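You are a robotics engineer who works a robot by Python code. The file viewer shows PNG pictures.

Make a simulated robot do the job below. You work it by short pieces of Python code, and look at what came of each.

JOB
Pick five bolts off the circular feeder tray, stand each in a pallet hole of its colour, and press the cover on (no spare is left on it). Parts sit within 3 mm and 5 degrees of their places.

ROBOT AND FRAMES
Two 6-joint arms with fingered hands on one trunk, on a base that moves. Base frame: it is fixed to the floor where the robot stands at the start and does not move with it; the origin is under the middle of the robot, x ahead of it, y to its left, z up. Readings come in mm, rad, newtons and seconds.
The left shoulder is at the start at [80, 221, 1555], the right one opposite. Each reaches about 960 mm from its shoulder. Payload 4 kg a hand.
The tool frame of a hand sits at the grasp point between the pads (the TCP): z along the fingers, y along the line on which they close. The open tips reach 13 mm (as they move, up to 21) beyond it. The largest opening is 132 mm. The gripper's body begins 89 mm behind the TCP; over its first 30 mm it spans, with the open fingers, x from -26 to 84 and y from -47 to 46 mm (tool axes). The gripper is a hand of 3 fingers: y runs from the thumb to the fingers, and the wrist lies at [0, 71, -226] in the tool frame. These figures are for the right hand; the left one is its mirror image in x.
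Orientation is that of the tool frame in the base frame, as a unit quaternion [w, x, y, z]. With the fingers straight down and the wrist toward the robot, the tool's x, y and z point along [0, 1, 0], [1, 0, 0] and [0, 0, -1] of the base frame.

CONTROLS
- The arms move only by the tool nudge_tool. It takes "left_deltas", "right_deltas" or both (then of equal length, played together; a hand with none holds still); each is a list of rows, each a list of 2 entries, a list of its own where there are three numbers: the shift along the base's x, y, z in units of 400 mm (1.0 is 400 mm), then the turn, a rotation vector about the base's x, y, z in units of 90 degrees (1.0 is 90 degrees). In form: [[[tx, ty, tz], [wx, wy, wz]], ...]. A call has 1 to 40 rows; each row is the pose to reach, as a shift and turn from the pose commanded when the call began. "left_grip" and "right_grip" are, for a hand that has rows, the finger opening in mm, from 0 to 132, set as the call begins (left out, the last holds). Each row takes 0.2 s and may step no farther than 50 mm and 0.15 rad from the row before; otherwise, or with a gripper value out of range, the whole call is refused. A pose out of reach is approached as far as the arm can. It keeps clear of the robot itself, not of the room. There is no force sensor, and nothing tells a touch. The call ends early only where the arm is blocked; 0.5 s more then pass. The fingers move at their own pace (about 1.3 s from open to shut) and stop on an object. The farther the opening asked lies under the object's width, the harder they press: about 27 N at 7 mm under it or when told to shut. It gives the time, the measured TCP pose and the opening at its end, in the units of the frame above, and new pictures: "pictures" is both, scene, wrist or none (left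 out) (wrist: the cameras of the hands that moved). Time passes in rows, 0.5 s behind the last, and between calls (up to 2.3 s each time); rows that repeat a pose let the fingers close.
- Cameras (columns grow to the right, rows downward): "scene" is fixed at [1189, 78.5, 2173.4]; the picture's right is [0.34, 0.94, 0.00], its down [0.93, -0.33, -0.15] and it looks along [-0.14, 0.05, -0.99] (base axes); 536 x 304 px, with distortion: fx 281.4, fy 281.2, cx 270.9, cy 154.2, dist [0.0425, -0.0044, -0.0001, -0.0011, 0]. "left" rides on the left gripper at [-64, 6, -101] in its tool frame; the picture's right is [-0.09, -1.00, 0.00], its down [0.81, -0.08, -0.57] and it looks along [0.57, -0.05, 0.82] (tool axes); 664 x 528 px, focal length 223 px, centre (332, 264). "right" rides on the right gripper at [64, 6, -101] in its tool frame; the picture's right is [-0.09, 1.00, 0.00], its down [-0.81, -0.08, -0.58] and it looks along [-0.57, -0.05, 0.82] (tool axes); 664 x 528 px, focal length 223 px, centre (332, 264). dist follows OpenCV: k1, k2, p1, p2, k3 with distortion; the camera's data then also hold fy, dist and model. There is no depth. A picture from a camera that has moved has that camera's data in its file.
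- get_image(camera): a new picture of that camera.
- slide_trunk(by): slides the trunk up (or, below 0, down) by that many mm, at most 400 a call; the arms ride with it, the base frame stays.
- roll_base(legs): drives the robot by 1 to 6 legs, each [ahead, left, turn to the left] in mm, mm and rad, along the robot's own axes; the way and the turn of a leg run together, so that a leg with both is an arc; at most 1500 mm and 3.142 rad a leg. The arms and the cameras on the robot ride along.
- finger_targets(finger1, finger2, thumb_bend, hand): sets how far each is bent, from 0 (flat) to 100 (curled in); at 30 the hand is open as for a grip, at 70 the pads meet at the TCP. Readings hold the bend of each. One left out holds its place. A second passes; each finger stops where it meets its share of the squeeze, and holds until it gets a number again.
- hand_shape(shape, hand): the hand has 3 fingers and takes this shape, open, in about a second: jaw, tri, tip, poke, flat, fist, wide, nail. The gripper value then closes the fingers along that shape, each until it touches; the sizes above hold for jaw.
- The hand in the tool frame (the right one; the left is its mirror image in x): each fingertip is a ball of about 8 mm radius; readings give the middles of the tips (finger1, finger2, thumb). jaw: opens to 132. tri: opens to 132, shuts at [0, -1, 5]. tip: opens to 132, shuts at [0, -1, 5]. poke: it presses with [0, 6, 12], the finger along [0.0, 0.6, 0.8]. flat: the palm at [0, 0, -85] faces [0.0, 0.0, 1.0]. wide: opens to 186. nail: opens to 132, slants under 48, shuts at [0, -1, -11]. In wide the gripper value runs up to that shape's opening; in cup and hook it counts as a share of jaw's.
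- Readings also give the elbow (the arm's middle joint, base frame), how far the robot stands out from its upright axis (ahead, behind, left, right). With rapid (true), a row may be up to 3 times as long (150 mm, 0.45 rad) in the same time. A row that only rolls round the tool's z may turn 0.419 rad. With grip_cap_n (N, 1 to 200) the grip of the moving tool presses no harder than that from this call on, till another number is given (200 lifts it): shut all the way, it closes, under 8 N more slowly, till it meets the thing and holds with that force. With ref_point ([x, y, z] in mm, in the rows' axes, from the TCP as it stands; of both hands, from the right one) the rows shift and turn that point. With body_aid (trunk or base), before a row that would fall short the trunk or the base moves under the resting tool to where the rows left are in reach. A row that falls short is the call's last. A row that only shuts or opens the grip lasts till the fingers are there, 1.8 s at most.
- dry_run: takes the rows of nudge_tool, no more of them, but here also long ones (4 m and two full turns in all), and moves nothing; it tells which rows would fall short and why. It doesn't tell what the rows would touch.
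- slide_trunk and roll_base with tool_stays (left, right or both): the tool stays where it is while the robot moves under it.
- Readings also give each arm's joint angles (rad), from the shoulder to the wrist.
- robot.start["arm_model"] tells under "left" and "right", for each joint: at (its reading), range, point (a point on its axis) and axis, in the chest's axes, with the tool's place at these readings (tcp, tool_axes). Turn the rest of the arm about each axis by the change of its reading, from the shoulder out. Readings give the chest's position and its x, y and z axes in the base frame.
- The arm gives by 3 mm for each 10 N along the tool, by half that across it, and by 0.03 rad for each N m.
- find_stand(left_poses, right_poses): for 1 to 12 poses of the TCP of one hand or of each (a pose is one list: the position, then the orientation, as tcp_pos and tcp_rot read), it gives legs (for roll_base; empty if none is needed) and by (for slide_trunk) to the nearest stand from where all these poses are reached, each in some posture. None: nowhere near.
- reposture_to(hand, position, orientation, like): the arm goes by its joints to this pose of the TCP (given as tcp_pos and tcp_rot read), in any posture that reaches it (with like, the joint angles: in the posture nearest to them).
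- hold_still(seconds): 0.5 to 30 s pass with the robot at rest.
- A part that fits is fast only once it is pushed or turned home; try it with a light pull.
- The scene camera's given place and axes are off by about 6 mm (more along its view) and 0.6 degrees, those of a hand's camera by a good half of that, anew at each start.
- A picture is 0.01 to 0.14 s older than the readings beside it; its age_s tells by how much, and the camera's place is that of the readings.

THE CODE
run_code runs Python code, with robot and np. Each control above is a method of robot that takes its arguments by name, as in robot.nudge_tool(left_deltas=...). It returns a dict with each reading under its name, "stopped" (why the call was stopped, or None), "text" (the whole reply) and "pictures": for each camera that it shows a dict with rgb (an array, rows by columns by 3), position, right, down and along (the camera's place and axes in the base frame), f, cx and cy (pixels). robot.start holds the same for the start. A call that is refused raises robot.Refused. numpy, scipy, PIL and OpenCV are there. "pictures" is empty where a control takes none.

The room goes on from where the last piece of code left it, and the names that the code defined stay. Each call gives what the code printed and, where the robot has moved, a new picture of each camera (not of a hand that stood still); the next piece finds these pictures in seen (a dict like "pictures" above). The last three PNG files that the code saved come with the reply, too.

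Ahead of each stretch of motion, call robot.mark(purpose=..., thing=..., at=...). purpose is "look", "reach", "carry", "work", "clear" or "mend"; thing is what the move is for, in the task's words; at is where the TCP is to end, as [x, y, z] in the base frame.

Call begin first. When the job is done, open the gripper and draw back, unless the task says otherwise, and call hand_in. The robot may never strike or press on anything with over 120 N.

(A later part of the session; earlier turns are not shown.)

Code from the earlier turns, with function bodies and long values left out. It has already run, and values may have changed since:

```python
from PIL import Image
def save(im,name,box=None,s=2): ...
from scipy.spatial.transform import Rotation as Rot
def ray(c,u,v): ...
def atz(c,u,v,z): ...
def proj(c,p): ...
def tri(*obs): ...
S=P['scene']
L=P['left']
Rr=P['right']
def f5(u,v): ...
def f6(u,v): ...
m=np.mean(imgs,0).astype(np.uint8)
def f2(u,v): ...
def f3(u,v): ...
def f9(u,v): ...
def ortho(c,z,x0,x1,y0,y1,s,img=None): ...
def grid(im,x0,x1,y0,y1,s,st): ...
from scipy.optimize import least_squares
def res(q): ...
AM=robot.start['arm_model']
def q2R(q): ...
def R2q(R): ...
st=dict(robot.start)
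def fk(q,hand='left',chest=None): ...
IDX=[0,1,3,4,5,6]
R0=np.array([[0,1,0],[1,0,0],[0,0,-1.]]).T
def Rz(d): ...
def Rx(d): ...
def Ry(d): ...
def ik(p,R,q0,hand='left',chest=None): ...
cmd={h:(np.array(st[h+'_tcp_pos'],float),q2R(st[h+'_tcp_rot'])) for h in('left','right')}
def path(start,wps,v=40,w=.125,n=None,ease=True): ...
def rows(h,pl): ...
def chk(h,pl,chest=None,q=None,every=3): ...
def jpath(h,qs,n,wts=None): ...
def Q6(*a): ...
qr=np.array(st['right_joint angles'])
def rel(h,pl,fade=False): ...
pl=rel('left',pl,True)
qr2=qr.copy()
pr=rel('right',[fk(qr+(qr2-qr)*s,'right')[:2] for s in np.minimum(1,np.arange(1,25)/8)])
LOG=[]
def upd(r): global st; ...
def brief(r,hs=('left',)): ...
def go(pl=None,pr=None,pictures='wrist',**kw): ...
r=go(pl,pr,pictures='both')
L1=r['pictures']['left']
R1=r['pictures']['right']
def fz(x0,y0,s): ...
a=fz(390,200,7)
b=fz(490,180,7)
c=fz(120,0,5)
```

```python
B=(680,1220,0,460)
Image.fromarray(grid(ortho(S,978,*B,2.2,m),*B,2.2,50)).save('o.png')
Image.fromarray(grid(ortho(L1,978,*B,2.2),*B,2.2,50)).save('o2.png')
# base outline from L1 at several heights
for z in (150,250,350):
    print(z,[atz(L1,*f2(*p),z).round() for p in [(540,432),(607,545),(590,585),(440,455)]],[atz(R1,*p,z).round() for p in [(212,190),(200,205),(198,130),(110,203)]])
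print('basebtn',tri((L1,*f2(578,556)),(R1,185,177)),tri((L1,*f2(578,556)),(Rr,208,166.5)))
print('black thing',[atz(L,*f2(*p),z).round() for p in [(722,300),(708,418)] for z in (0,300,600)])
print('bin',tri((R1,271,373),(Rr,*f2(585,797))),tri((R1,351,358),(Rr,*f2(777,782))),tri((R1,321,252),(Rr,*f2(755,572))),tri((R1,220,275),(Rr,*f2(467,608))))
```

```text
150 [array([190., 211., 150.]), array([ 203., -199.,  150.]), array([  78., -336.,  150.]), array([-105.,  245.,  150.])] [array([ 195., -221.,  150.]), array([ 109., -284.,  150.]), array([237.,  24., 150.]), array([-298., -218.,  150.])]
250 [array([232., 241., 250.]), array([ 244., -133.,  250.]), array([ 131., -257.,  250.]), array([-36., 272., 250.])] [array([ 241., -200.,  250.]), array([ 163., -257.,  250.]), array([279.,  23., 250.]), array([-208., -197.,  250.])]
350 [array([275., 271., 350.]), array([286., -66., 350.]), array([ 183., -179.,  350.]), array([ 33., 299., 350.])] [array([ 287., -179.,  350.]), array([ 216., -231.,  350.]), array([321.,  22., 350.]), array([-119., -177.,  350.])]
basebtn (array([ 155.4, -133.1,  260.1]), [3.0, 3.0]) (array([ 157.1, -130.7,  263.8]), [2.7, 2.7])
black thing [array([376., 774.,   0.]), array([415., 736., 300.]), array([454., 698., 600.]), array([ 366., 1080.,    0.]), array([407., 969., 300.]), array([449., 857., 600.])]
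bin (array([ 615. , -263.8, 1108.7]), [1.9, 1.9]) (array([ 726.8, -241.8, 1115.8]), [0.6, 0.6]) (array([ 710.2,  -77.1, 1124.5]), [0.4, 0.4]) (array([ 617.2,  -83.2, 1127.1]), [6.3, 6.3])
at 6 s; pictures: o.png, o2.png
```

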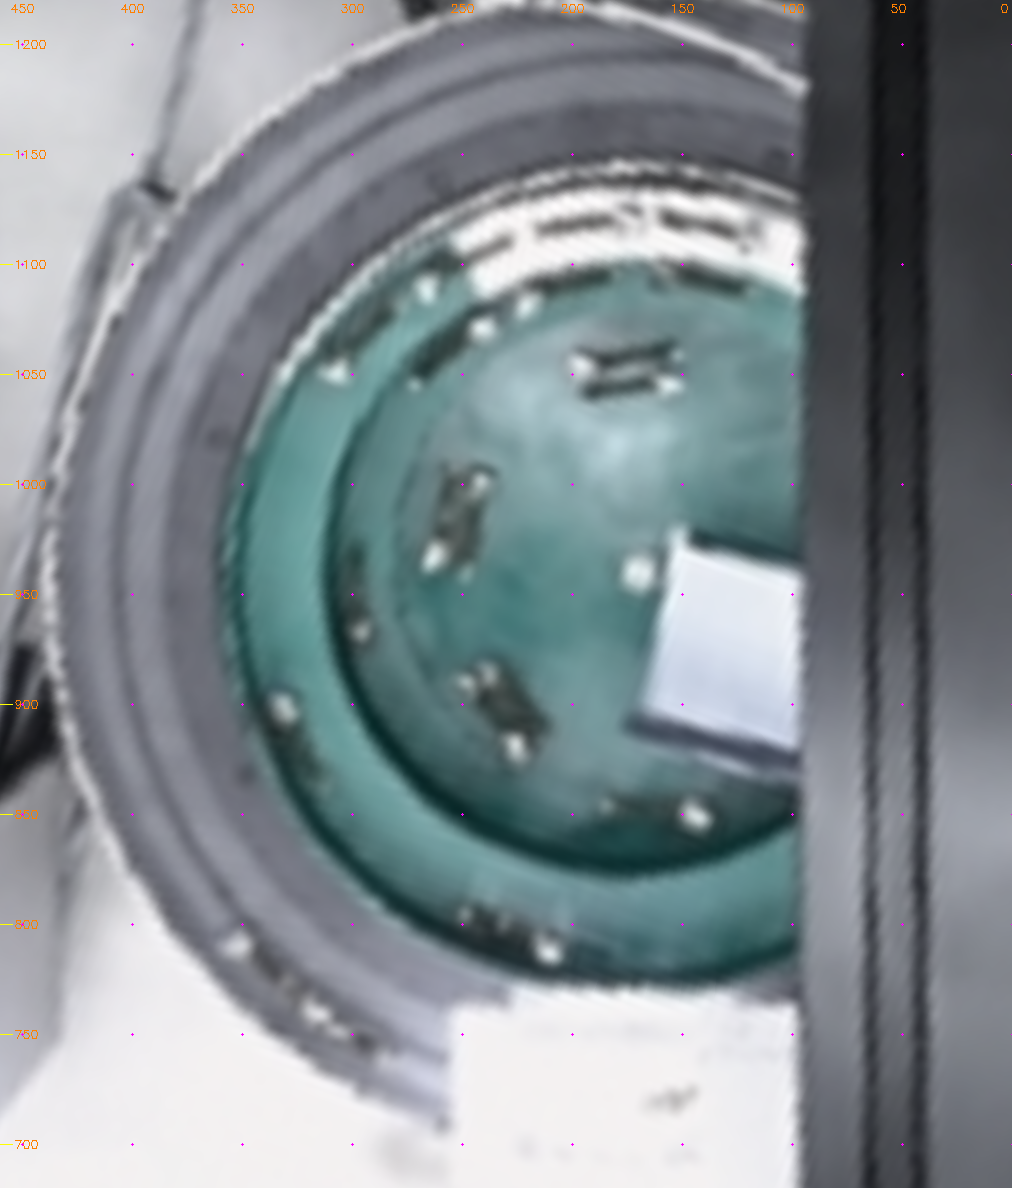

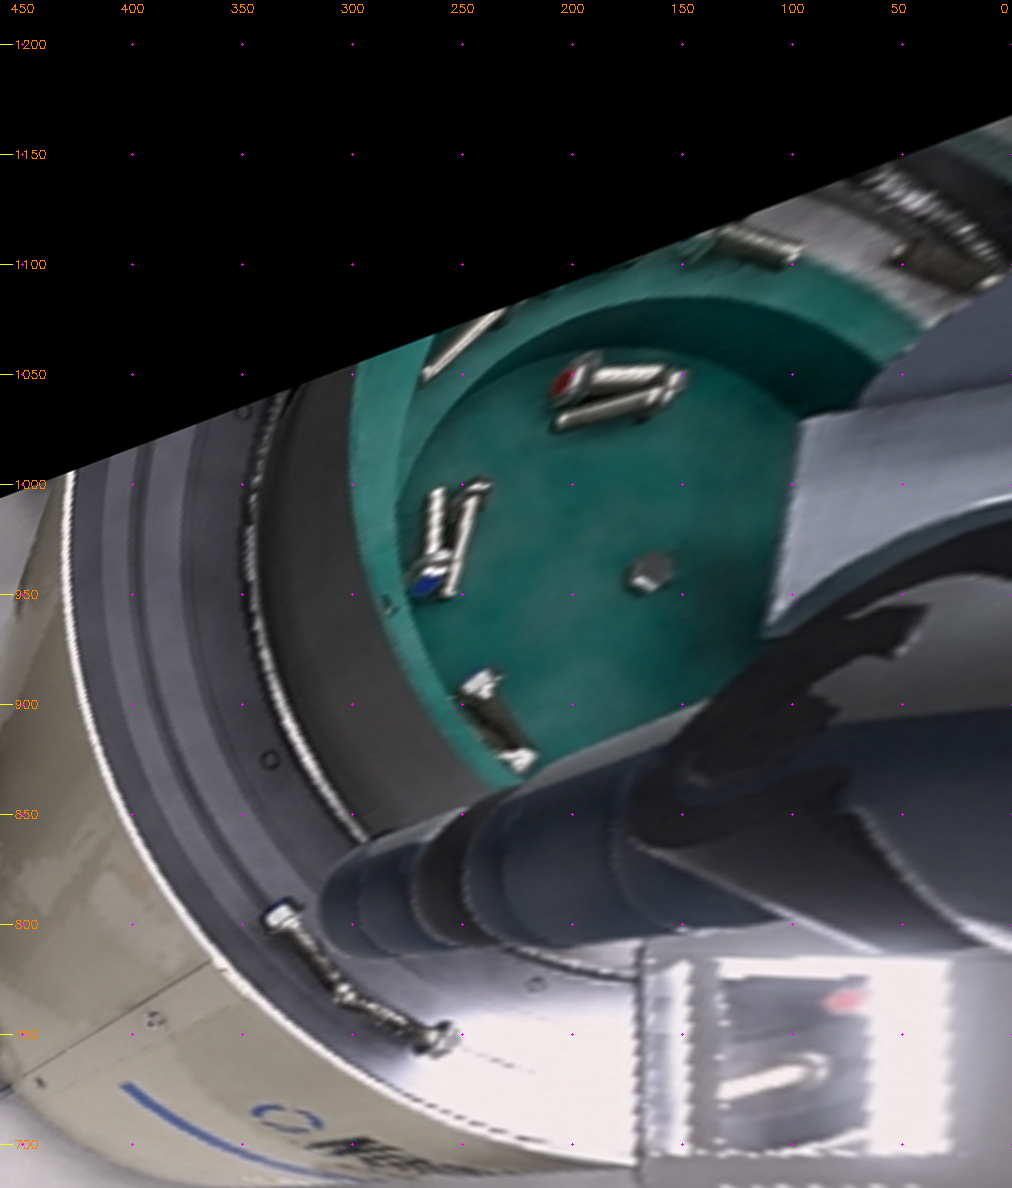

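```python
import itertools,time
def ikall(p,R,chest,hand='left',seeds=None):
    out=[]
    sh=np.array(chest)+[74,218,0]; yaw=np.arctan2(p[1]-sh[1],p[0]-sh[0])
    for s in seeds or [(0,-1.2,0),(0,-1.2,2.2),(0,-1.2,-2.2),(0,1.,0),(0,1.,2.2),(0,1.,-2.2),(2,1,0),(-2,1,0),(2,-1,0),(-2,-1,0)]:
        q,e=ik(np.array(p,float),R,Q6(yaw,.5,1.2,*s),hand,chest)
        if e<1 and not any(np.abs(q-o).max()<.05 for o in out): out.append(q)
    return out
def Rins(head,pitch):   # camera up, tool z at heading 'head', 'pitch' degrees below horizontal
    return Rz(head)@Ry(pitch)@np.array([[0,0,-1],[0,1,0],[1,0,0.]]).T
for chest in ([156,250,1350],[156,250,1250],[156,150,1300]):
    print('chest',chest)
    for n,p,R in [('ins',[712,680,755],Rins(0,0)),('ins',[712,790,755],Rins(0,0)),('ins20',[712,680,755],Rins(0,20)),('ins20',[712,790,755],Rins(0,20)),('A',[780,335,992],Rz(135)@R0),('S3',[890,328,992],Rz(115)@R0),('S4',[945,297,985],Rz(-90)@R0),('S6',[1057,303,985],Rz(-130)@R0),('P3',[1053,185,975],Rz(185)@R0),('S5',[1065,250,985],Rz(35)@R0),('cover',[810,835,740],Rz(170)@R0)]:
        print(n,[q[IDX] for q in ikall(p,R,chest)])
```

```text
chest [156, 250, 1350]
ins [array([ 0.83,  0.28,  0.6 ,  1.6 , -1.54, -0.68]), array([ 0.83,  0.28,  0.61, -1.55,  1.54,  2.46])]
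ins []
ins20 [array([ 0.81,  0.12,  1.11,  1.33, -1.45, -0.09])]
ins20 [array([ 0.97,  0.43,  0.65,  1.28, -1.56, -0.27]), array([ 0.97,  0.43,  0.65, -1.86,  1.56,  2.87])]
A [array([-0.16,  0.5 ,  1.73,  0.38, -1.62,  2.66]), array([-0.16,  0.5 ,  1.73, -2.76,  1.62, -0.48])]
S3 [array([-0.12,  0.83,  1.12,  0.58, -1.54,  2.23]), array([-0.12,  0.83,  1.12, -2.56,  1.54, -0.91])]
S4 []
S6 []
P3 []
S5 []
cover []
chest [156, 250, 1250]
ins [array([ 0.83,  0.06,  1.26,  1.58, -1.53, -0.26]), array([ 0.83,  0.06,  1.26, -1.56,  1.53,  2.89])]
ins [array([ 0.99,  0.34,  0.87,  1.53, -1.68, -0.36]), array([ 0.99,  0.34,  0.87, -1.61,  1.68,  2.78])]
ins20 [array([ 0.81,  0.03,  1.52,  1.31, -1.53,  0.22]), array([ 0.81,  0.03,  1.52, -1.83,  1.53, -2.92])]
ins20 [array([ 0.97,  0.28,  1.21,  1.29, -1.67,  0.11])]
A [array([-0.16,  0.66,  1.79,  0.4 , -1.83,  2.75]), array([-0.16,  0.66,  1.79, -2.74,  1.83, -0.39])]
S3 [array([-0.12,  0.95,  1.2 ,  0.58, -1.7 ,  2.34]), array([-0.12,  0.95,  1.2 , -2.56,  1.7 , -0.8 ])]
S4 []
S6 []
P3 []
S5 []
cover [array([ 0.64,  0.8 ,  0.73,  0.56, -1.08,  2.18]), array([ 0.64,  0.8 ,  0.73, -2.58,  1.08, -0.97])]
chest [156, 150, 1300]
ins [array([ 0.98,  0.47,  0.49,  1.51, -1.66, -0.61]), array([ 0.98,  0.47,  0.49, -1.63,  1.66,  2.53])]
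ins []
ins20 [array([ 0.96,  0.3 ,  1.03,  1.29, -1.61, -0.04])]
ins20 []
A [array([ 0.03,  0.56,  1.79,  0.5 , -1.8 ,  2.58]), array([ 0.03,  0.56,  1.8 , -2.64,  1.8 , -0.56])]
S3 [array([ 0.04,  0.87,  1.19,  0.64, -1.72,  2.18]), array([ 0.04,  0.87,  1.19, -2.5 ,  1.72, -0.96])]
S4 []
S6 []
P3 []
S5 []
cover []
at 6 s; pictures: none, as the robot has not moved
```

```python
def sync(r):
    upd(r)
    for h in('left','right'): cmd[h]=(np.array(r[h+'_tcp_pos'],float),q2R(r[h+'_tcp_rot']))
    LOG.append(r)
robot.mark(purpose='clear',thing='right hand away from the feeder post',at=[418,-90,1182])
r=robot.roll_base(legs=[[-70,-45,0],[-215,0,0]]);sync(r);brief(r,('left','right'));print(r['text'][:200])
L2=robot.get_image(camera='left')['pictures']['left'];R2=robot.get_image(camera='right')['pictures']['right']
save(L2['rgb'],'l.png',s=2)
qr=np.array(st['right_joint angles']);qp=Q6(.95,-.05,1.75,0.1,-1.75,.27)
for s in np.linspace(0,1,11):
    p,R,pts=fk(qr+(qp-qr)*s,'right');print(p.round(),(p+R@[0,82,0]).round(),pts[3].round())
```

```text
t 9.3 stopped None chest [-277.0, -44.2, 1554.4] [-285.9, -46.3, 0.003]
left [ 363.1  443.1 1173.5] err [0. 0. 0.] rot err deg [0. 0. 0.] w 131.6 q [0.532, 0.654, 0.0, 1.389, 0.56, -1.597, 2.314] tips [[-12.5, 73.2, 5.2], [11.9, 74.2, 5.0], [-0.5, -74.2, 3.5]]
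right [ 434.8  -90.6 1182.4] err [0. 0. 0.] rot err deg [0. 0. 0.] w 131.9 q [-0.239, 1.349, 0.0, 0.054, 0.183, -1.991, 0.272] tips [[11.8, 74.0, 4.8], [-11.4, 73.6, 5.0], [0.3, -75.5, 3.5]]
time_s: 9.3
left_tcp_pos: [363.1, 443.1, 1173.5]
left_tcp_rot: [-0.002, -0.536, 0.844, 0.0]
left_grip_width: 131.6
left_shape: jaw
left_bend: [30.0, 30.0, 30.0]
left_fingertips: [[-12.5, 73.2, 5.2], [
[ 430.  -93. 1183.] [ 512.  -94. 1190.] [ 161. -179. 1509.]
[ 452. -171. 1139.] [ 532. -182. 1150.] [ 159. -224. 1457.]
[ 456. -251. 1097.] [ 534. -272. 1113.] [ 144. -267. 1407.]
[ 444. -330. 1059.] [ 518. -360. 1079.] [ 118. -305. 1360.]
[ 417. -405. 1026.] [ 485. -443. 1050.] [  82. -336. 1317.]
[ 375. -471.  998.] [ 437. -517. 1026.] [  38. -357. 1278.]
[ 321. -528.  976.] [ 376. -580. 1008.] [ -11. -366. 1245.]
[ 259. -572.  961.] [ 306. -629.  997.] [ -61. -363. 1218.]
[ 192. -603.  953.] [ 230. -664.  993.] [-110. -347. 1198.]
[ 122. -621.  952.] [ 151. -684.  996.] [-155. -320. 1184.]
[  52. -625.  960.] [  72. -689. 1008.] [-192. -283. 1178.]
at 9 s; pictures: scene, right, left, l.png
```

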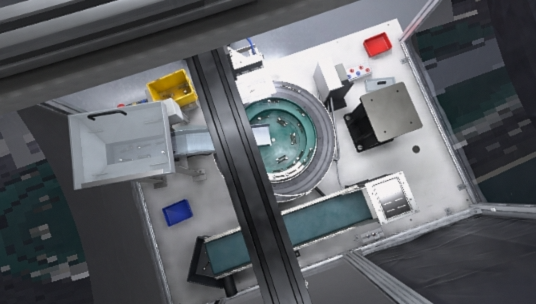

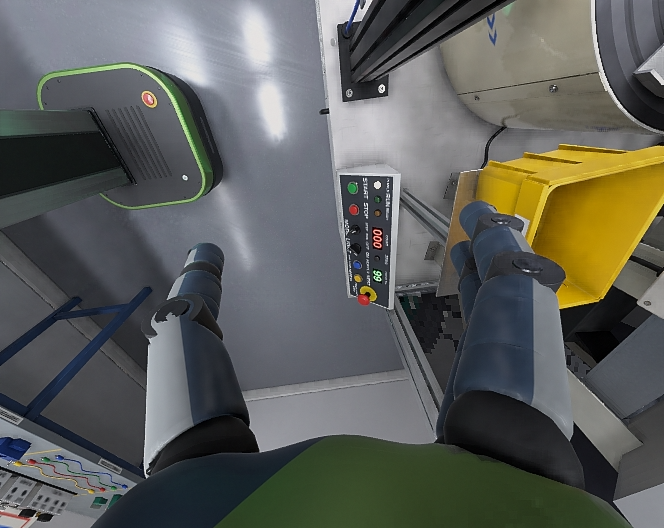

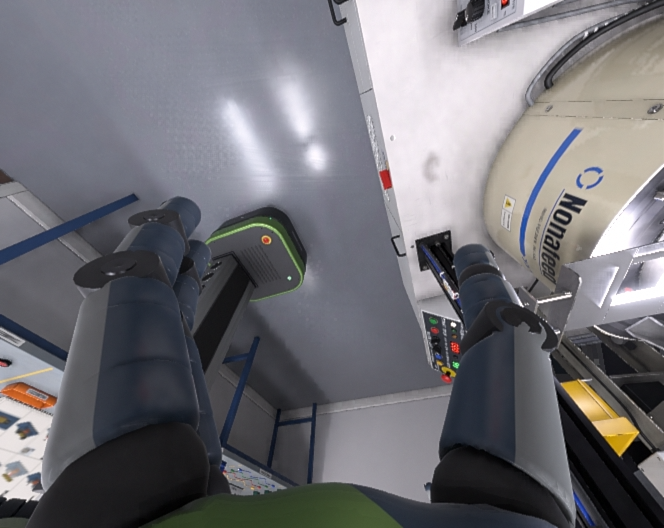

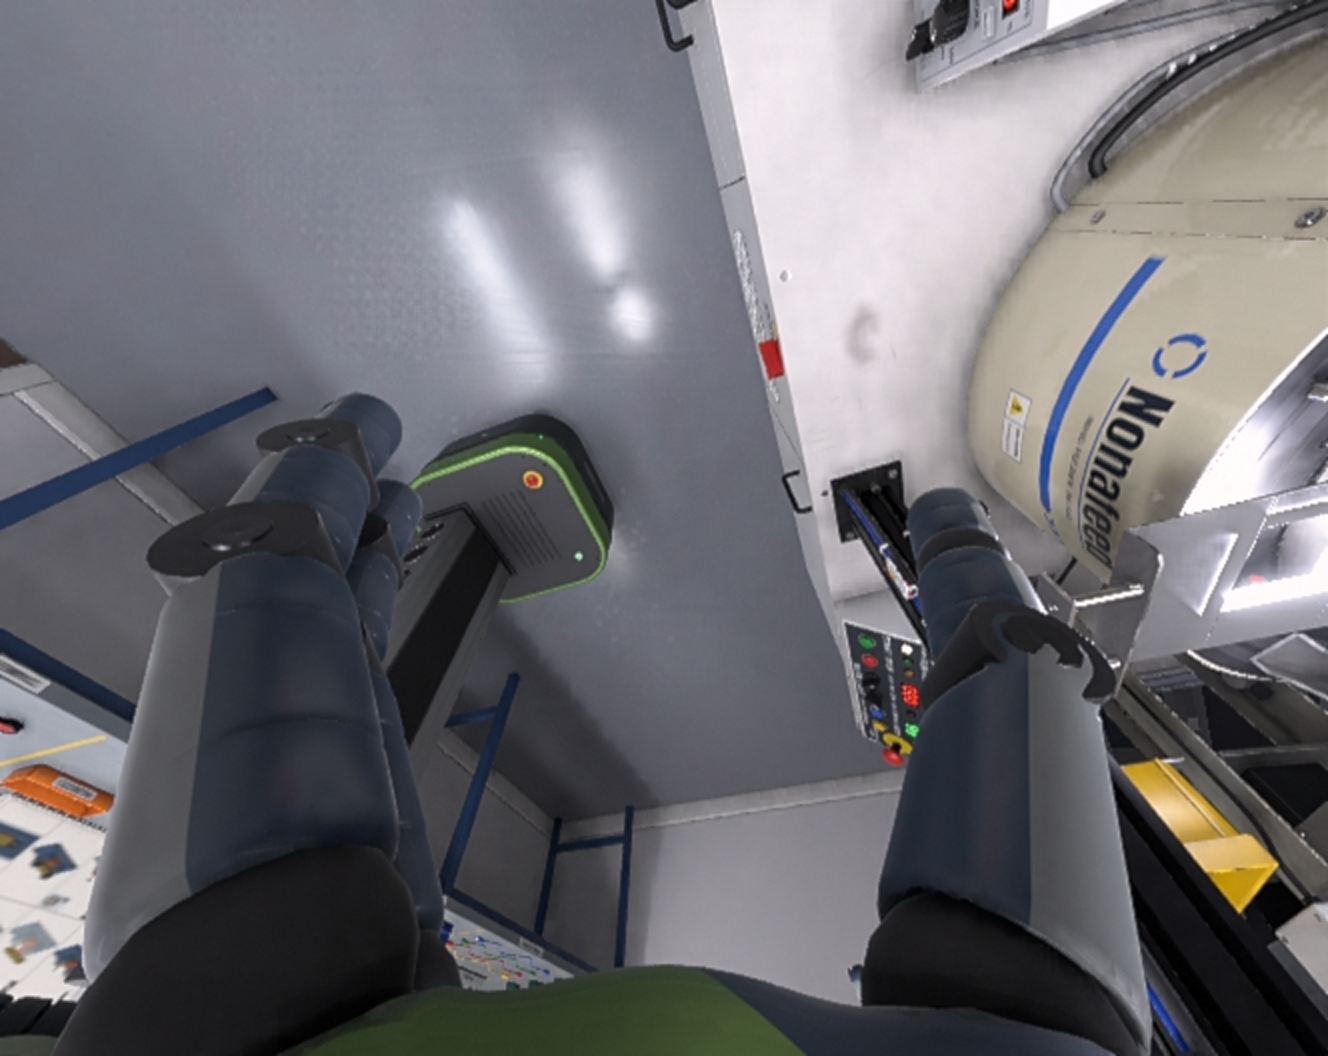

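```python
bx=np.array(st['robot x, y, heading'][:2])
print([ (atz(R2,*p,260)[:2]-bx).round() for p in [(128,64),(160,72),(185,100),(213,160),(213,185),(195,201),(140,207),(45,77),(38,100)]])
print([ (atz(R2,*p,60)[:2]-bx).round() for p in [(170,76),(195,98),(222,160),(222,178)]])
print('handle',tri((L2,*f2(672,50)),(L,*f2(722,300))))
print('plate',tri((L2,*f2(1131,527)),(L1,*f2(722,664))),tri((L2,*f2(1257,580)),(L1,*a(413,987))))
p,R,_=fk(qp,'right')
robot.mark(purpose='clear',thing='right arm folded out of the way',at=p.round().tolist())
r=robot.reposture_to(hand='right',position=p.tolist(),orientation=R2q(R),like=qp.tolist());sync(r);brief(r,('left','right'));print(r['stands out'])
```

```text
[array([146., 228.]), array([236., 199.]), array([281., 117.]), array([300., -82.]), array([ 261., -177.]), array([ 158., -232.]), array([ -84., -226.]), array([-132.,  224.]), array([-201.,  170.])]
[array([173., 218.]), array([240., 139.]), array([ 260., -107.]), array([ 229., -187.])]
handle (array([442.7, 691.6, 439.4]), [28.2, 28.2])
plate (array([ 610.8,  247.6, 1039.7]), [0.0, 0.0]) (array([758.6, 108.1, 998.2]), [0.4, 0.4])
t 13.5 stopped None chest [-279.8, -44.8, 1556.2] [-285.8, -46.3, 0.003]
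left [ 362.6  440.8 1174. ] err [0. 0. 0.] rot err deg [0. 0. 0.] w 131.6 q [0.532, 0.658, 0.0, 1.381, 0.56, -1.593, 2.313] tips [[-12.5, 73.2, 5.2], [11.9, 74.2, 5.0], [-0.5, -74.2, 3.5]]
right [  52.5 -625.7  960.4] err [0. 0. 0.] rot err deg [0. 0. 0.] w 131.9 q [0.956, -0.049, 0.0, 1.747, 0.103, -1.747, 0.265] tips [[11.8, 74.0, 4.8], [-11.4, 73.6, 5.0], [0.3, -75.5, 3.5]]
[730.0, 290.0, 577.0, 658.0]
at 13 s; pictures: scene, right
```

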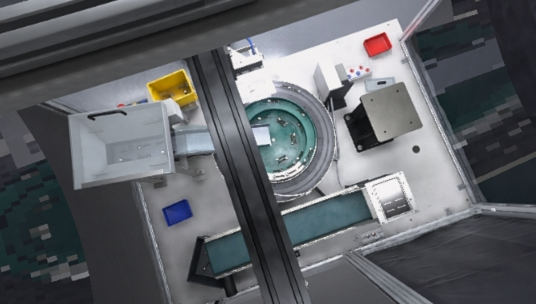

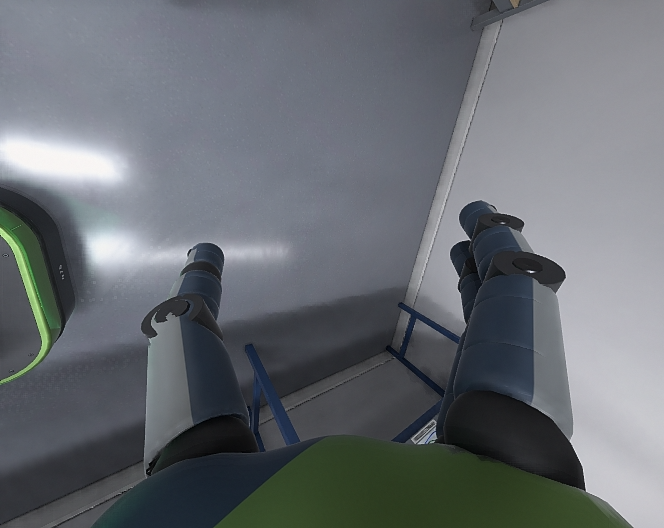

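```python
def fk(q,hand='left',chest=None):
    M=AM[hand];R=np.eye(3);t=np.zeros(3);pts=[]
    for i in range(7):
        p=np.array(M['point'][i]);a=np.array(M['axis'][i]);pts.append(R@p+t)
        if np.linalg.norm(a)<.5: continue
        Ri=Rot.from_rotvec(a/np.linalg.norm(a)*(q[i]-M['at'][i])).as_matrix()
        t=t+R@(p-Ri@p);R=R@Ri
    if chest is None: C=np.array(st['chest axes']).T;c=np.array(st['chest position'])
    else: c=np.array(chest[:3]);C=Rz(chest[3])@np.array(robot.start['chest axes']).T
    return c+C@(R@np.array(M['tcp'])+t),C@R@np.array(M['tool_axes']).T,[c+C@p for p in pts]
print(st['chest axes'],fk(np.array(st['left_joint angles']))[0],st['left_tcp_pos'])
def ikall(p,R,chest,hand='left'):
    out=[]
    sh=np.array(chest[:3])+Rz(chest[3])@[74,218,0]; yaw=np.arctan2(p[1]-sh[1],p[0]-sh[0])-np.radians(chest[3])
    for s in [(0,-1.2,0),(0,-1.2,2.2),(0,-1.2,-2.2),(1.4,-1.2,0),(-2.4,1.3,0),(2.4,1.3,0)]:
        q,e=ik(np.array(p,float),R,Q6(yaw,.5,1.2,*s),hand,chest)
        if e<1 and not any(np.abs(q-o).max()<.05 for o in out): out.append(q)
    return out
T=[('ins',[712,680,750],Rins(0,6)),('ins',[712,790,750],Rins(0,6)),('ins',[686,705,750],Rins(0,6)),('A',[785,338,995],Rz(135)@R0),('S3',[890,328,992],Rz(115)@R0),('P1b',[908,234,975],Rz(125)@R0),('P2b',[995,243,975],Rz(80)@R0),('S4',[945,297,985],Rz(-90)@R0),('S6',[1057,303,985],Rz(-130)@R0),('P3',[1053,185,975],Rz(185)@R0),('cover',[810,835,740],Rz(170)@R0)]
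for chest in ([111,260,1290,-30],[111,260,1400,-30]):
    print('chest',chest)
    for n,p,R in T: print(n,[q[IDX] for q in ikall(p,R,chest)])
```

```text
[[1.0, 0.0015, -0.0022], [-0.0015, 1.0, -0.0003], [0.0022, 0.0003, 1.0]] [ 359.32  439.55 1179.57] [362.6, 440.8, 1174.0]
chest [111, 260, 1290, -30]
ins [array([ 1.55,  0.13,  1.1 ,  1.44, -1.69, -0.29])]
ins [array([ 1.67,  0.53,  0.49,  1.36, -1.76, -0.52])]
ins [array([ 1.64,  0.16,  1.07,  1.41, -1.77, -0.31])]
A [array([ 0.47,  0.49,  1.98,  0.47, -1.88,  2.69]), array([ 0.47,  0.49,  1.98, -2.67,  1.88, -0.45])]
S3 [array([ 0.49,  0.74,  1.48,  0.63, -1.81,  2.33]), array([ 0.49,  0.74,  1.48, -2.51,  1.81, -0.82])]
P1b [array([ 0.32,  0.77,  1.38,  0.46, -1.59,  2.53]), array([ 0.32,  0.77,  1.38, -2.68,  1.59, -0.62])]
P2b []
S4 [array([ 0.25,  1.08,  0.79, -0.74, -1.97, -1.56]), array([0.25, 1.08, 0.79, 2.4 , 1.97, 1.58])]
S6 []
P3 []
cover [array([ 1.29,  0.82,  0.57,  0.65, -1.04,  1.97]), array([ 1.29,  0.82,  0.57, -2.5 ,  1.04, -1.17])]
chest [111, 260, 1400, -30]
ins []
ins []
ins []
A [array([ 0.47,  0.31,  1.88,  0.45, -1.62,  2.56]), array([ 0.47,  0.31,  1.88, -2.7 ,  1.62, -0.58])]
S3 [array([ 0.49,  0.62,  1.36,  0.61, -1.61,  2.18]), array([ 0.49,  0.62,  1.37, -2.53,  1.61, -0.96])]
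P1b [array([ 0.32,  0.66,  1.24,  0.47, -1.37,  2.42]), array([ 0.32,  0.66,  1.24, -2.67,  1.37, -0.73])]
P2b []
S4 [array([ 0.25,  1.05,  0.52, -0.68, -1.75, -1.36]), array([0.25, 1.05, 0.53, 2.46, 1.75, 1.78])]
S6 []
P3 []
cover []
at 13 s; pictures: none, as the robot has not moved
```

```python
def leg_to(x,y,hd):
    x0,y0,h0=st['robot x, y, heading'];th=hd-h0
    d=Rz(-np.degrees(h0+th/2))[:2,:2]@np.array([x-x0,y-y0])
    if abs(th)>1e-3: d*=(th/2)/np.sin(th/2)
    return [float(d[0]),float(d[1]),float(th)]
lg=leg_to(105,260,np.radians(-30));print(lg)
robot.mark(purpose='reach',thing='bolts in the feeder tray',at=[910,356,1174])
r=robot.roll_base(legs=[lg]);sync(r);brief(r,('left','right'));print(r['chest axes'],fk(np.array(st['left_joint angles']))[0])
L3=robot.get_image(camera='left')['pictures']['left']
save(L3['rgb'],'l.png',s=2)
```

```text
[302.2833422122677, 401.1811833253134, -0.5265987755982988]
t 17.0 stopped None chest [119.2, 254.0, 1555.4] [112.9, 256.3, -0.545]
left [ 921.5  335.4 1173.4] err [0. 0. 0.] rot err deg [0. 0. 0.] w 131.6 q [0.531, 0.658, 0.0, 1.381, 0.559, -1.593, 2.313] tips [[-12.5, 73.2, 5.2], [11.9, 74.2, 5.0], [-0.5, -74.2, 3.5]]
right [ 101.7 -414.6  961.5] err [0. 0. 0.] rot err deg [0. 0. 0.] w 131.9 q [0.956, -0.049, 0.0, 1.747, 0.103, -1.747, 0.265] tips [[11.8, 74.0, 4.8], [-11.4, 73.6, 5.0], [0.3, -75.5, 3.5]]
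[[0.8554, -0.518, -0.003], [0.518, 0.8554, -0.0009], [0.003, -0.0008, 1.0]] [ 916.52  335.62 1177.91]
at 17 s; pictures: scene, right, left, l.png
```

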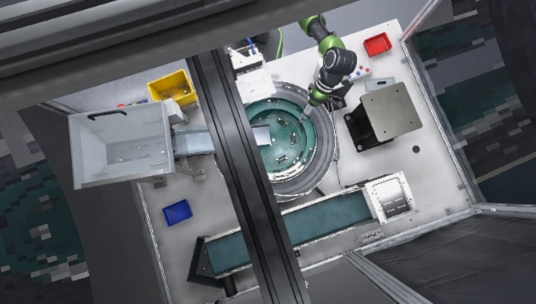

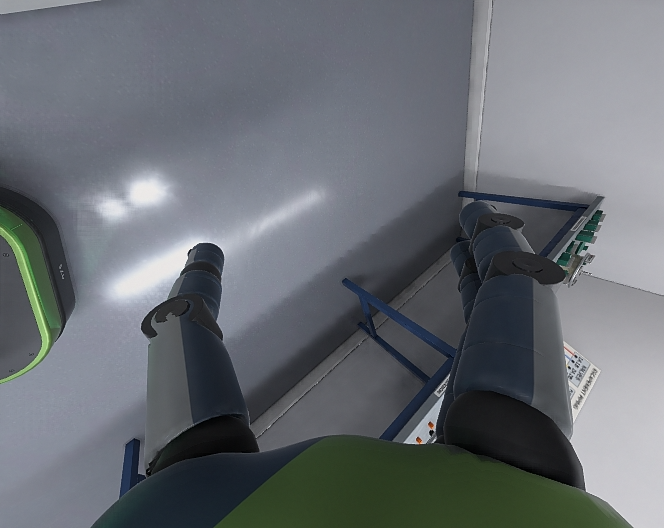

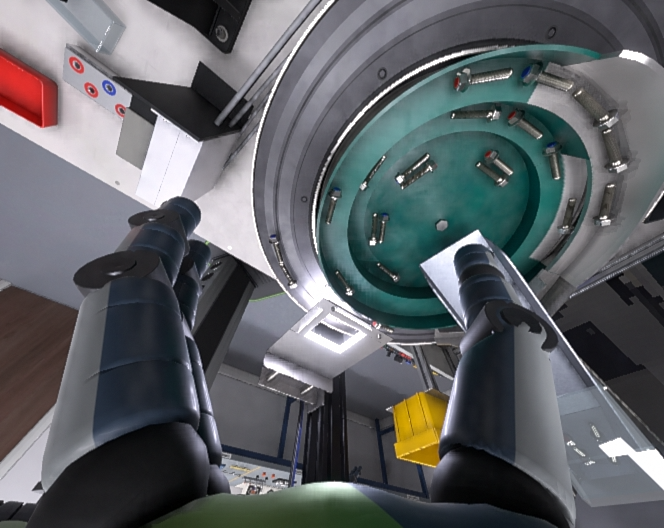

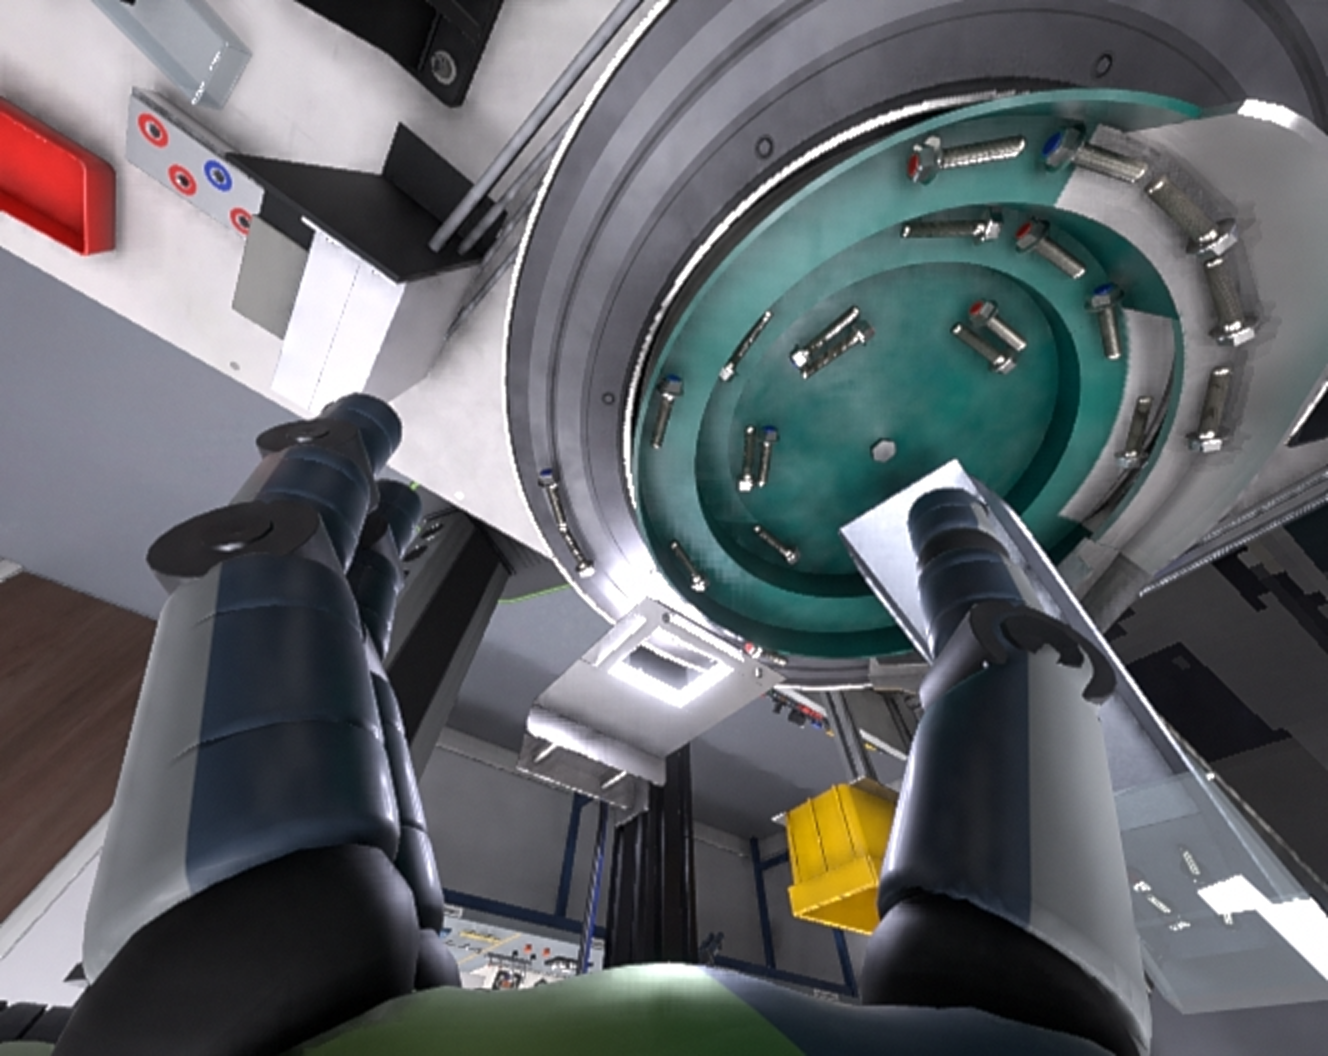

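```python
def snap(cam='left',n=4):
    ims=[robot.get_image(camera=cam)['pictures'][cam] for _ in range(n)]
    c=dict(ims[-1]);c['rgb']=np.round(np.mean([i['rgb'] for i in ims],0)).astype(np.uint8);return c
L3=snap()
save(L3['rgb'],'l.png',(255,140,455,320),s=7)
save(L3['rgb'],'l2.png',(430,40,650,260),s=6)
Image.fromarray(grid(ortho(L3,975,*B,2.2),*B,2.2,50)).save('o2.png')
```

```text
at 17 s; pictures: l.png, l2.png, o2.png
```

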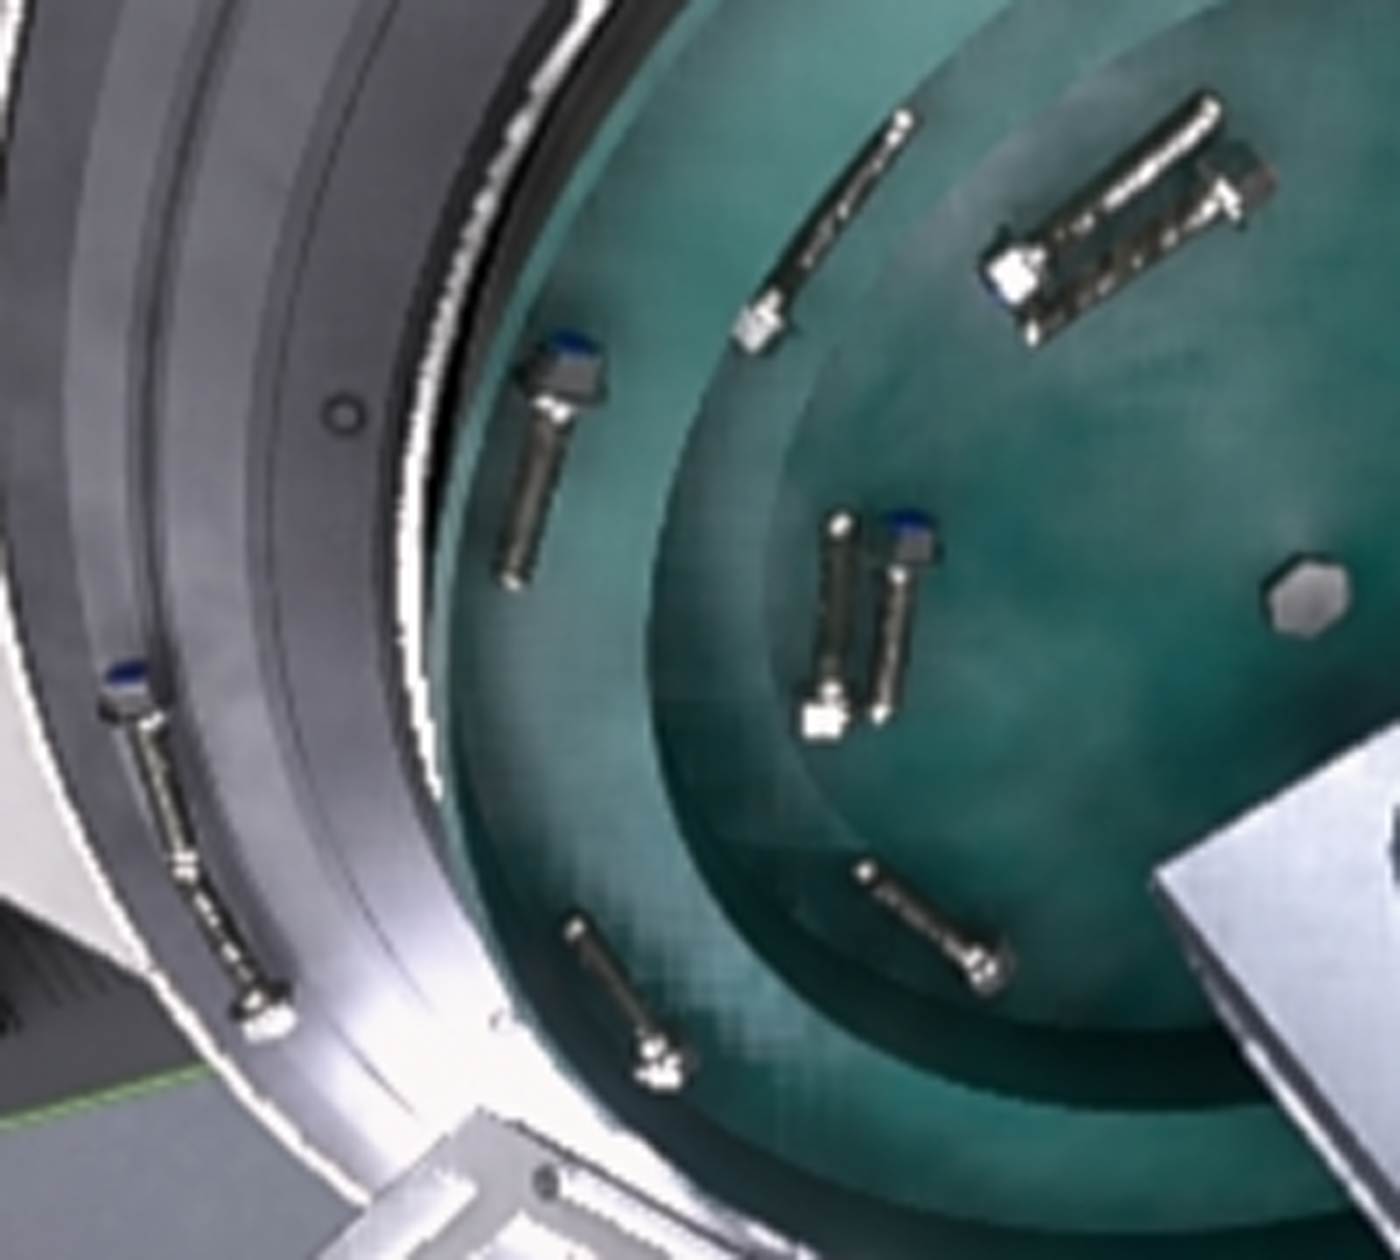

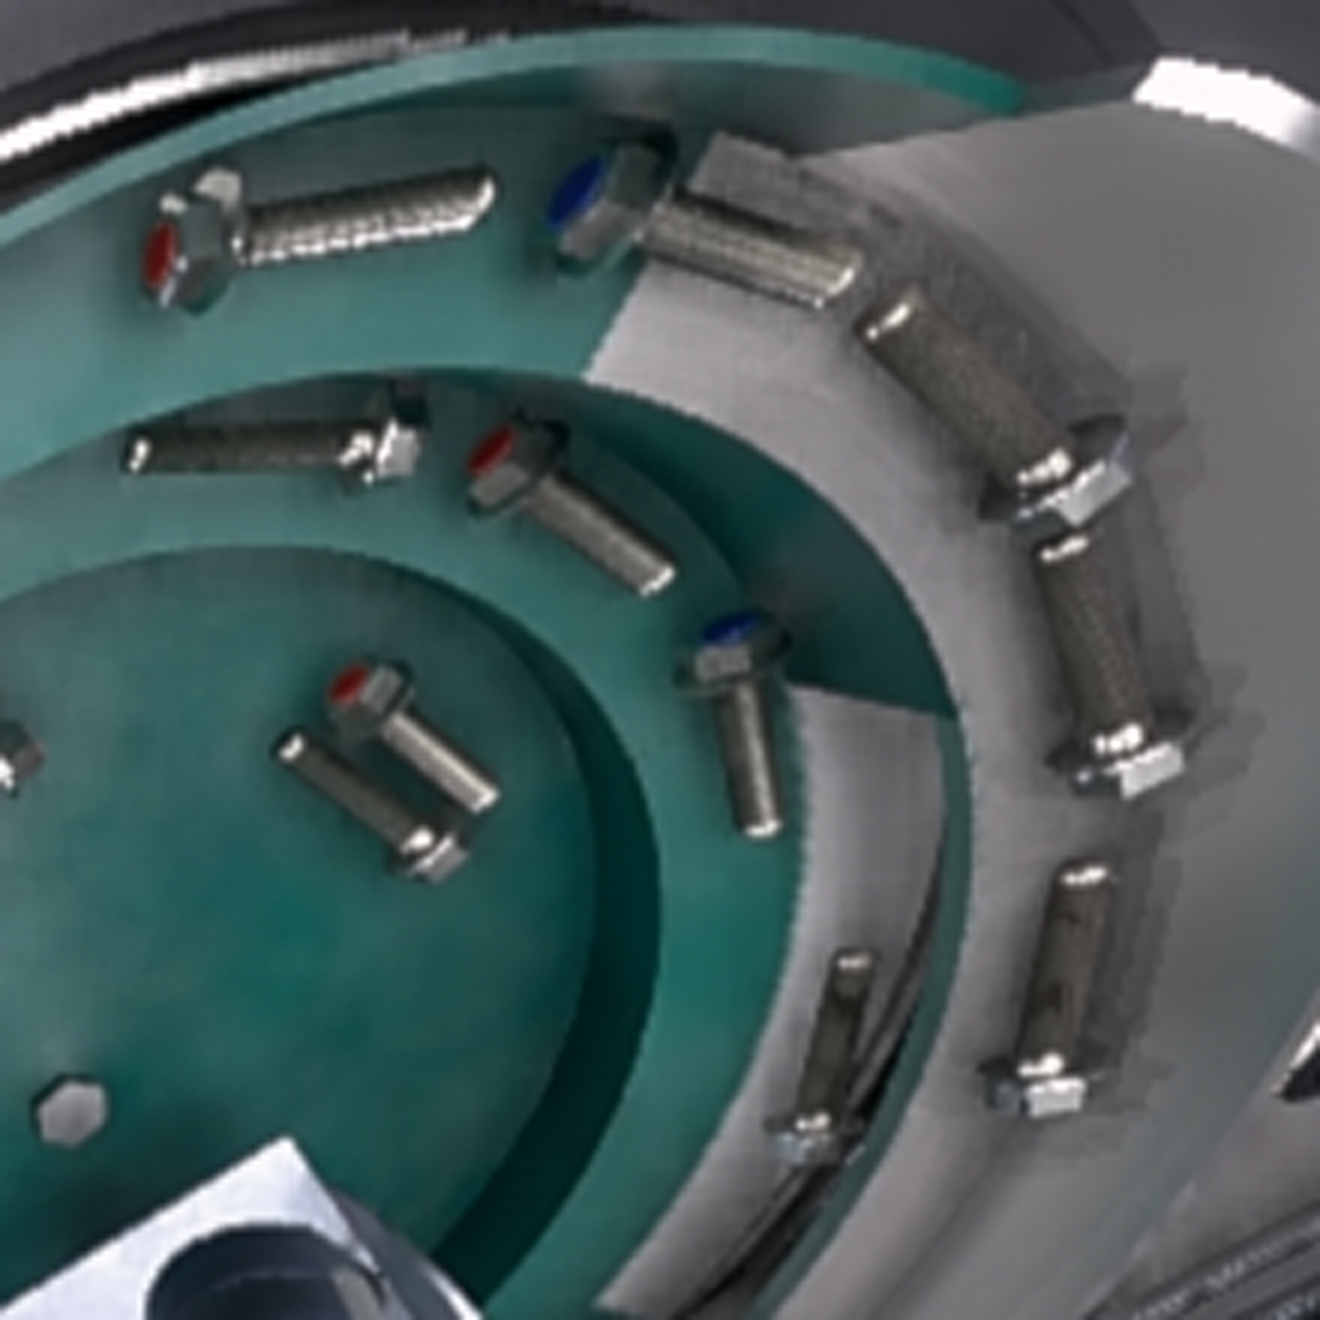

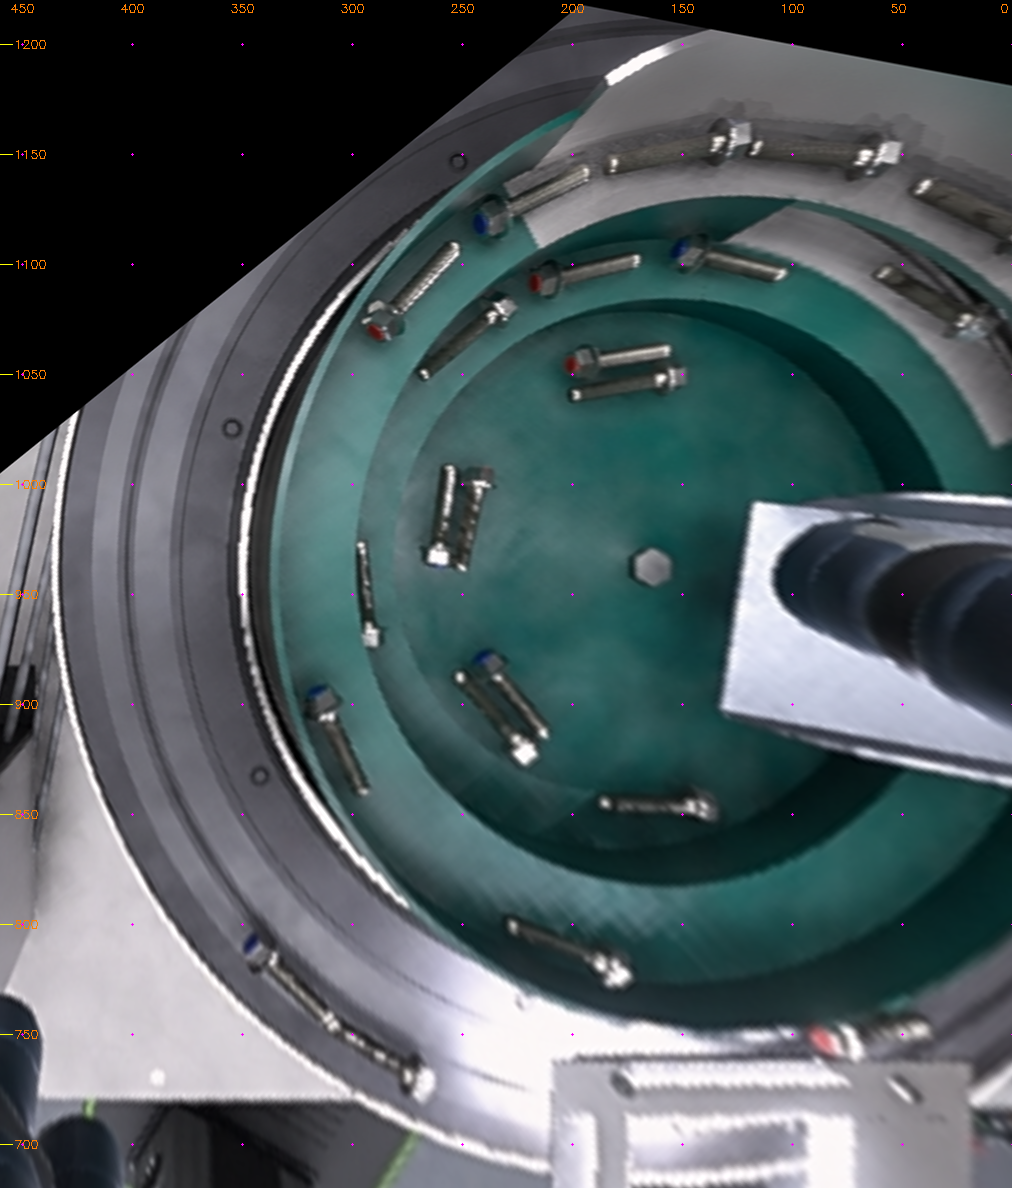

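```python
g=fz(255,140,7);h6=fz(430,40,6)
save(L3['rgb'],'l.png',(40,0,240,140),s=7)
def blob(c,u,v,col,rad=10):
    im=c['rgb'].astype(float)
    k=(im[...,0]-np.maximum(im[...,1],im[...,2])) if col=='r' else (im[...,2]-np.maximum(im[...,1],im[...,0]))
    Y,X=np.mgrid[:k.shape[0],:k.shape[1]]
    for _ in range(3):
        mk=(X-u)**2+(Y-v)**2<rad**2
        w=np.clip(k-0.3*k[mk].max(),0,0.4*k[mk].max())*mk
        u,v=(w*X).sum()/w.sum(),(w*Y).sum()/w.sum()
    return (round(u,2),round(v,2))
OBS={} 
def add(name,c,uv): OBS.setdefault(name,[]).append((c,uv))
for n,p,col in [('b1',(465,424),'b'),('r1',(537,504),'r'),('b2',(483,567),'b'),('r2',(549,638),'r'),('r3',(497,693),'r')]:
    add(n,L,blob(L,*f5(*p),col,9))
for n,p,col in [('r3',(152,130),'r'),('r2',(182,180),'r'),('b2',(218,175),'b')]: add(n,L3,blob(L3,*f2(*p),col,11))
add('b1',L1,fz(280,0,12)(616,-2))
add('th2',L,f5(1000,533));add('th2',L1,f2(436,95));add('th2',L3,f2(235,365))
add('th3',L1,f2(579,394));add('th3',L2,f2(785,275));add('th3',L3,f2(460,495))
add('c1',L1,b(207,264));add('c1',L3,g(344,415))
add('c2',L1,a(414,663));add('c2',L3,g(502,1020))
add('c0',L1,f2(1322,338));add('c0',L3,f2(764,146))
add('ctr',L1,b(505,760));add('ctr',L3,g(1308,597))
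add('P3dot',L1,b(975,542));add('P3dot',L3,h6(350,685))
add('ctl1',L,f2(451,186));add('ctl1',L1,f2(651,68));add('ctl1',L3,f2(233,305))
add('ctl2',L,f2(320,174));add('ctl2',L1,f2(778,8));add('ctl2',L3,f2(251,214))
add('ped',L1,f2(928,14));add('ped',L3,f2(443,67))
add('chute',L1,b(742,882));add('chute',L3,g(1150,872) if 0 else h6(288,1138))
add('plate',L1,f2(722,664));add('plate',L2,f2(1131,527))
def corr(c,x):
    M=np.stack([c['right'],c['down'],c['along']],1);U,_,Vt=np.linalg.svd(M);M=U@Vt
    d=dict(c);d['position']=np.array(c['position'])+M@x[:3];M=M@Rot.from_rotvec(x[3:6]).as_matrix()
    d['right'],d['down'],d['along']=M.T;return d
def BA(OBS,verbose=True,x0=None):
    names=[n for n in OBS if len(OBS[n])>1]
    X0=np.array([tri(*[(c,*uv) for c,uv in OBS[n]])[0] for n in names])
    def f(z):
        x=z[:6]*[1,1,1,.001,.001,.001];X=z[6:].reshape(-1,3);out=[]
        for n,p in zip(names,X):
            for c,uv in OBS[n]: out+=list((proj(corr(c,x),p)[0]-uv)/.5)
        return np.r_[out,z[:3]/3,z[3:6]/5]
    o=least_squares(f,np.r_[np.zeros(6),X0.ravel()],loss='soft_l1')
    x=o.x[:6]*[1,1,1,.001,.001,.001];X=dict(zip(names,o.x[6:].reshape(-1,3)))
    if verbose:
        print('cal',o.x[:6],'sd',np.sqrt(np.diag(np.linalg.inv(o.jac.T@o.jac)))[:6])
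        for n in names: print(n,X[n],[ (proj(corr(c,x),X[n])[0]-uv).round(1).tolist() for c,uv in OBS[n]])
    return x,X
CX,XP=BA(OBS)
```

```text
cal [ 0.72  3.82  1.86  0.5  -0.61 -5.02] sd [0.83 2.93 3.54 2.76 1.63 1.29]
b1 [712.52 682.06 720.62] [[0.1, -0.2], [0.0, -0.1]]
b2 [712.86 736.96 719.75] [[-0.0, 0.0], [0.0, 0.0]]
r2 [686.87 763.54 719.89] [[-0.1, 0.1], [0.0, 0.0]]
r3 [712.56 790.76 719.78] [[-0.0, 0.0], [0.0, 0.0]]
th2 [489.05 707.06 683.95] [[-0.1, 0.0], [-0.1, -0.2], [0.2, 0.3]]
th3 [492.45 398.1  686.12] [[0.2, -0.3], [-0.0, 0.5], [-0.4, -0.1]]
c1 [867.93 340.61 986.16] [[-0.0, 0.1], [-0.0, -0.1]]
c2 [769.43 224.48 986.52] [[0.0, -0.4], [0.1, 0.4]]
c0 [1020.48  353.53  986.64] [[0.0, -0.1], [0.0, 0.1]]
ctr [960.03 163.11 977.23] [[0.0, -0.0], [0.0, 0.0]]
P3dot [1052.83  195.81  971.2 ] [[0.0, -0.0], [0.0, 0.0]]
ctl1 [684.53 621.32 856.4 ] [[-0.1, 2.3], [0.3, 0.8], [-0.1, 0.1]]
ctl2 [767.91 620.05 860.79] [[0.0, -0.6], [-0.3, -0.6], [0.2, -0.0]]
ped [924.59 600.15 707.96] [[-0.1, 0.3], [-0.1, -0.3]]
chute [ 987.01  145.9  1011.76] [[0.0, -0.2], [0.0, 0.1]]
plate [ 610.42  244.04 1039.35] [[-0.1, -0.6], [0.1, 0.4]]
at 17 s; pictures: l.png
```

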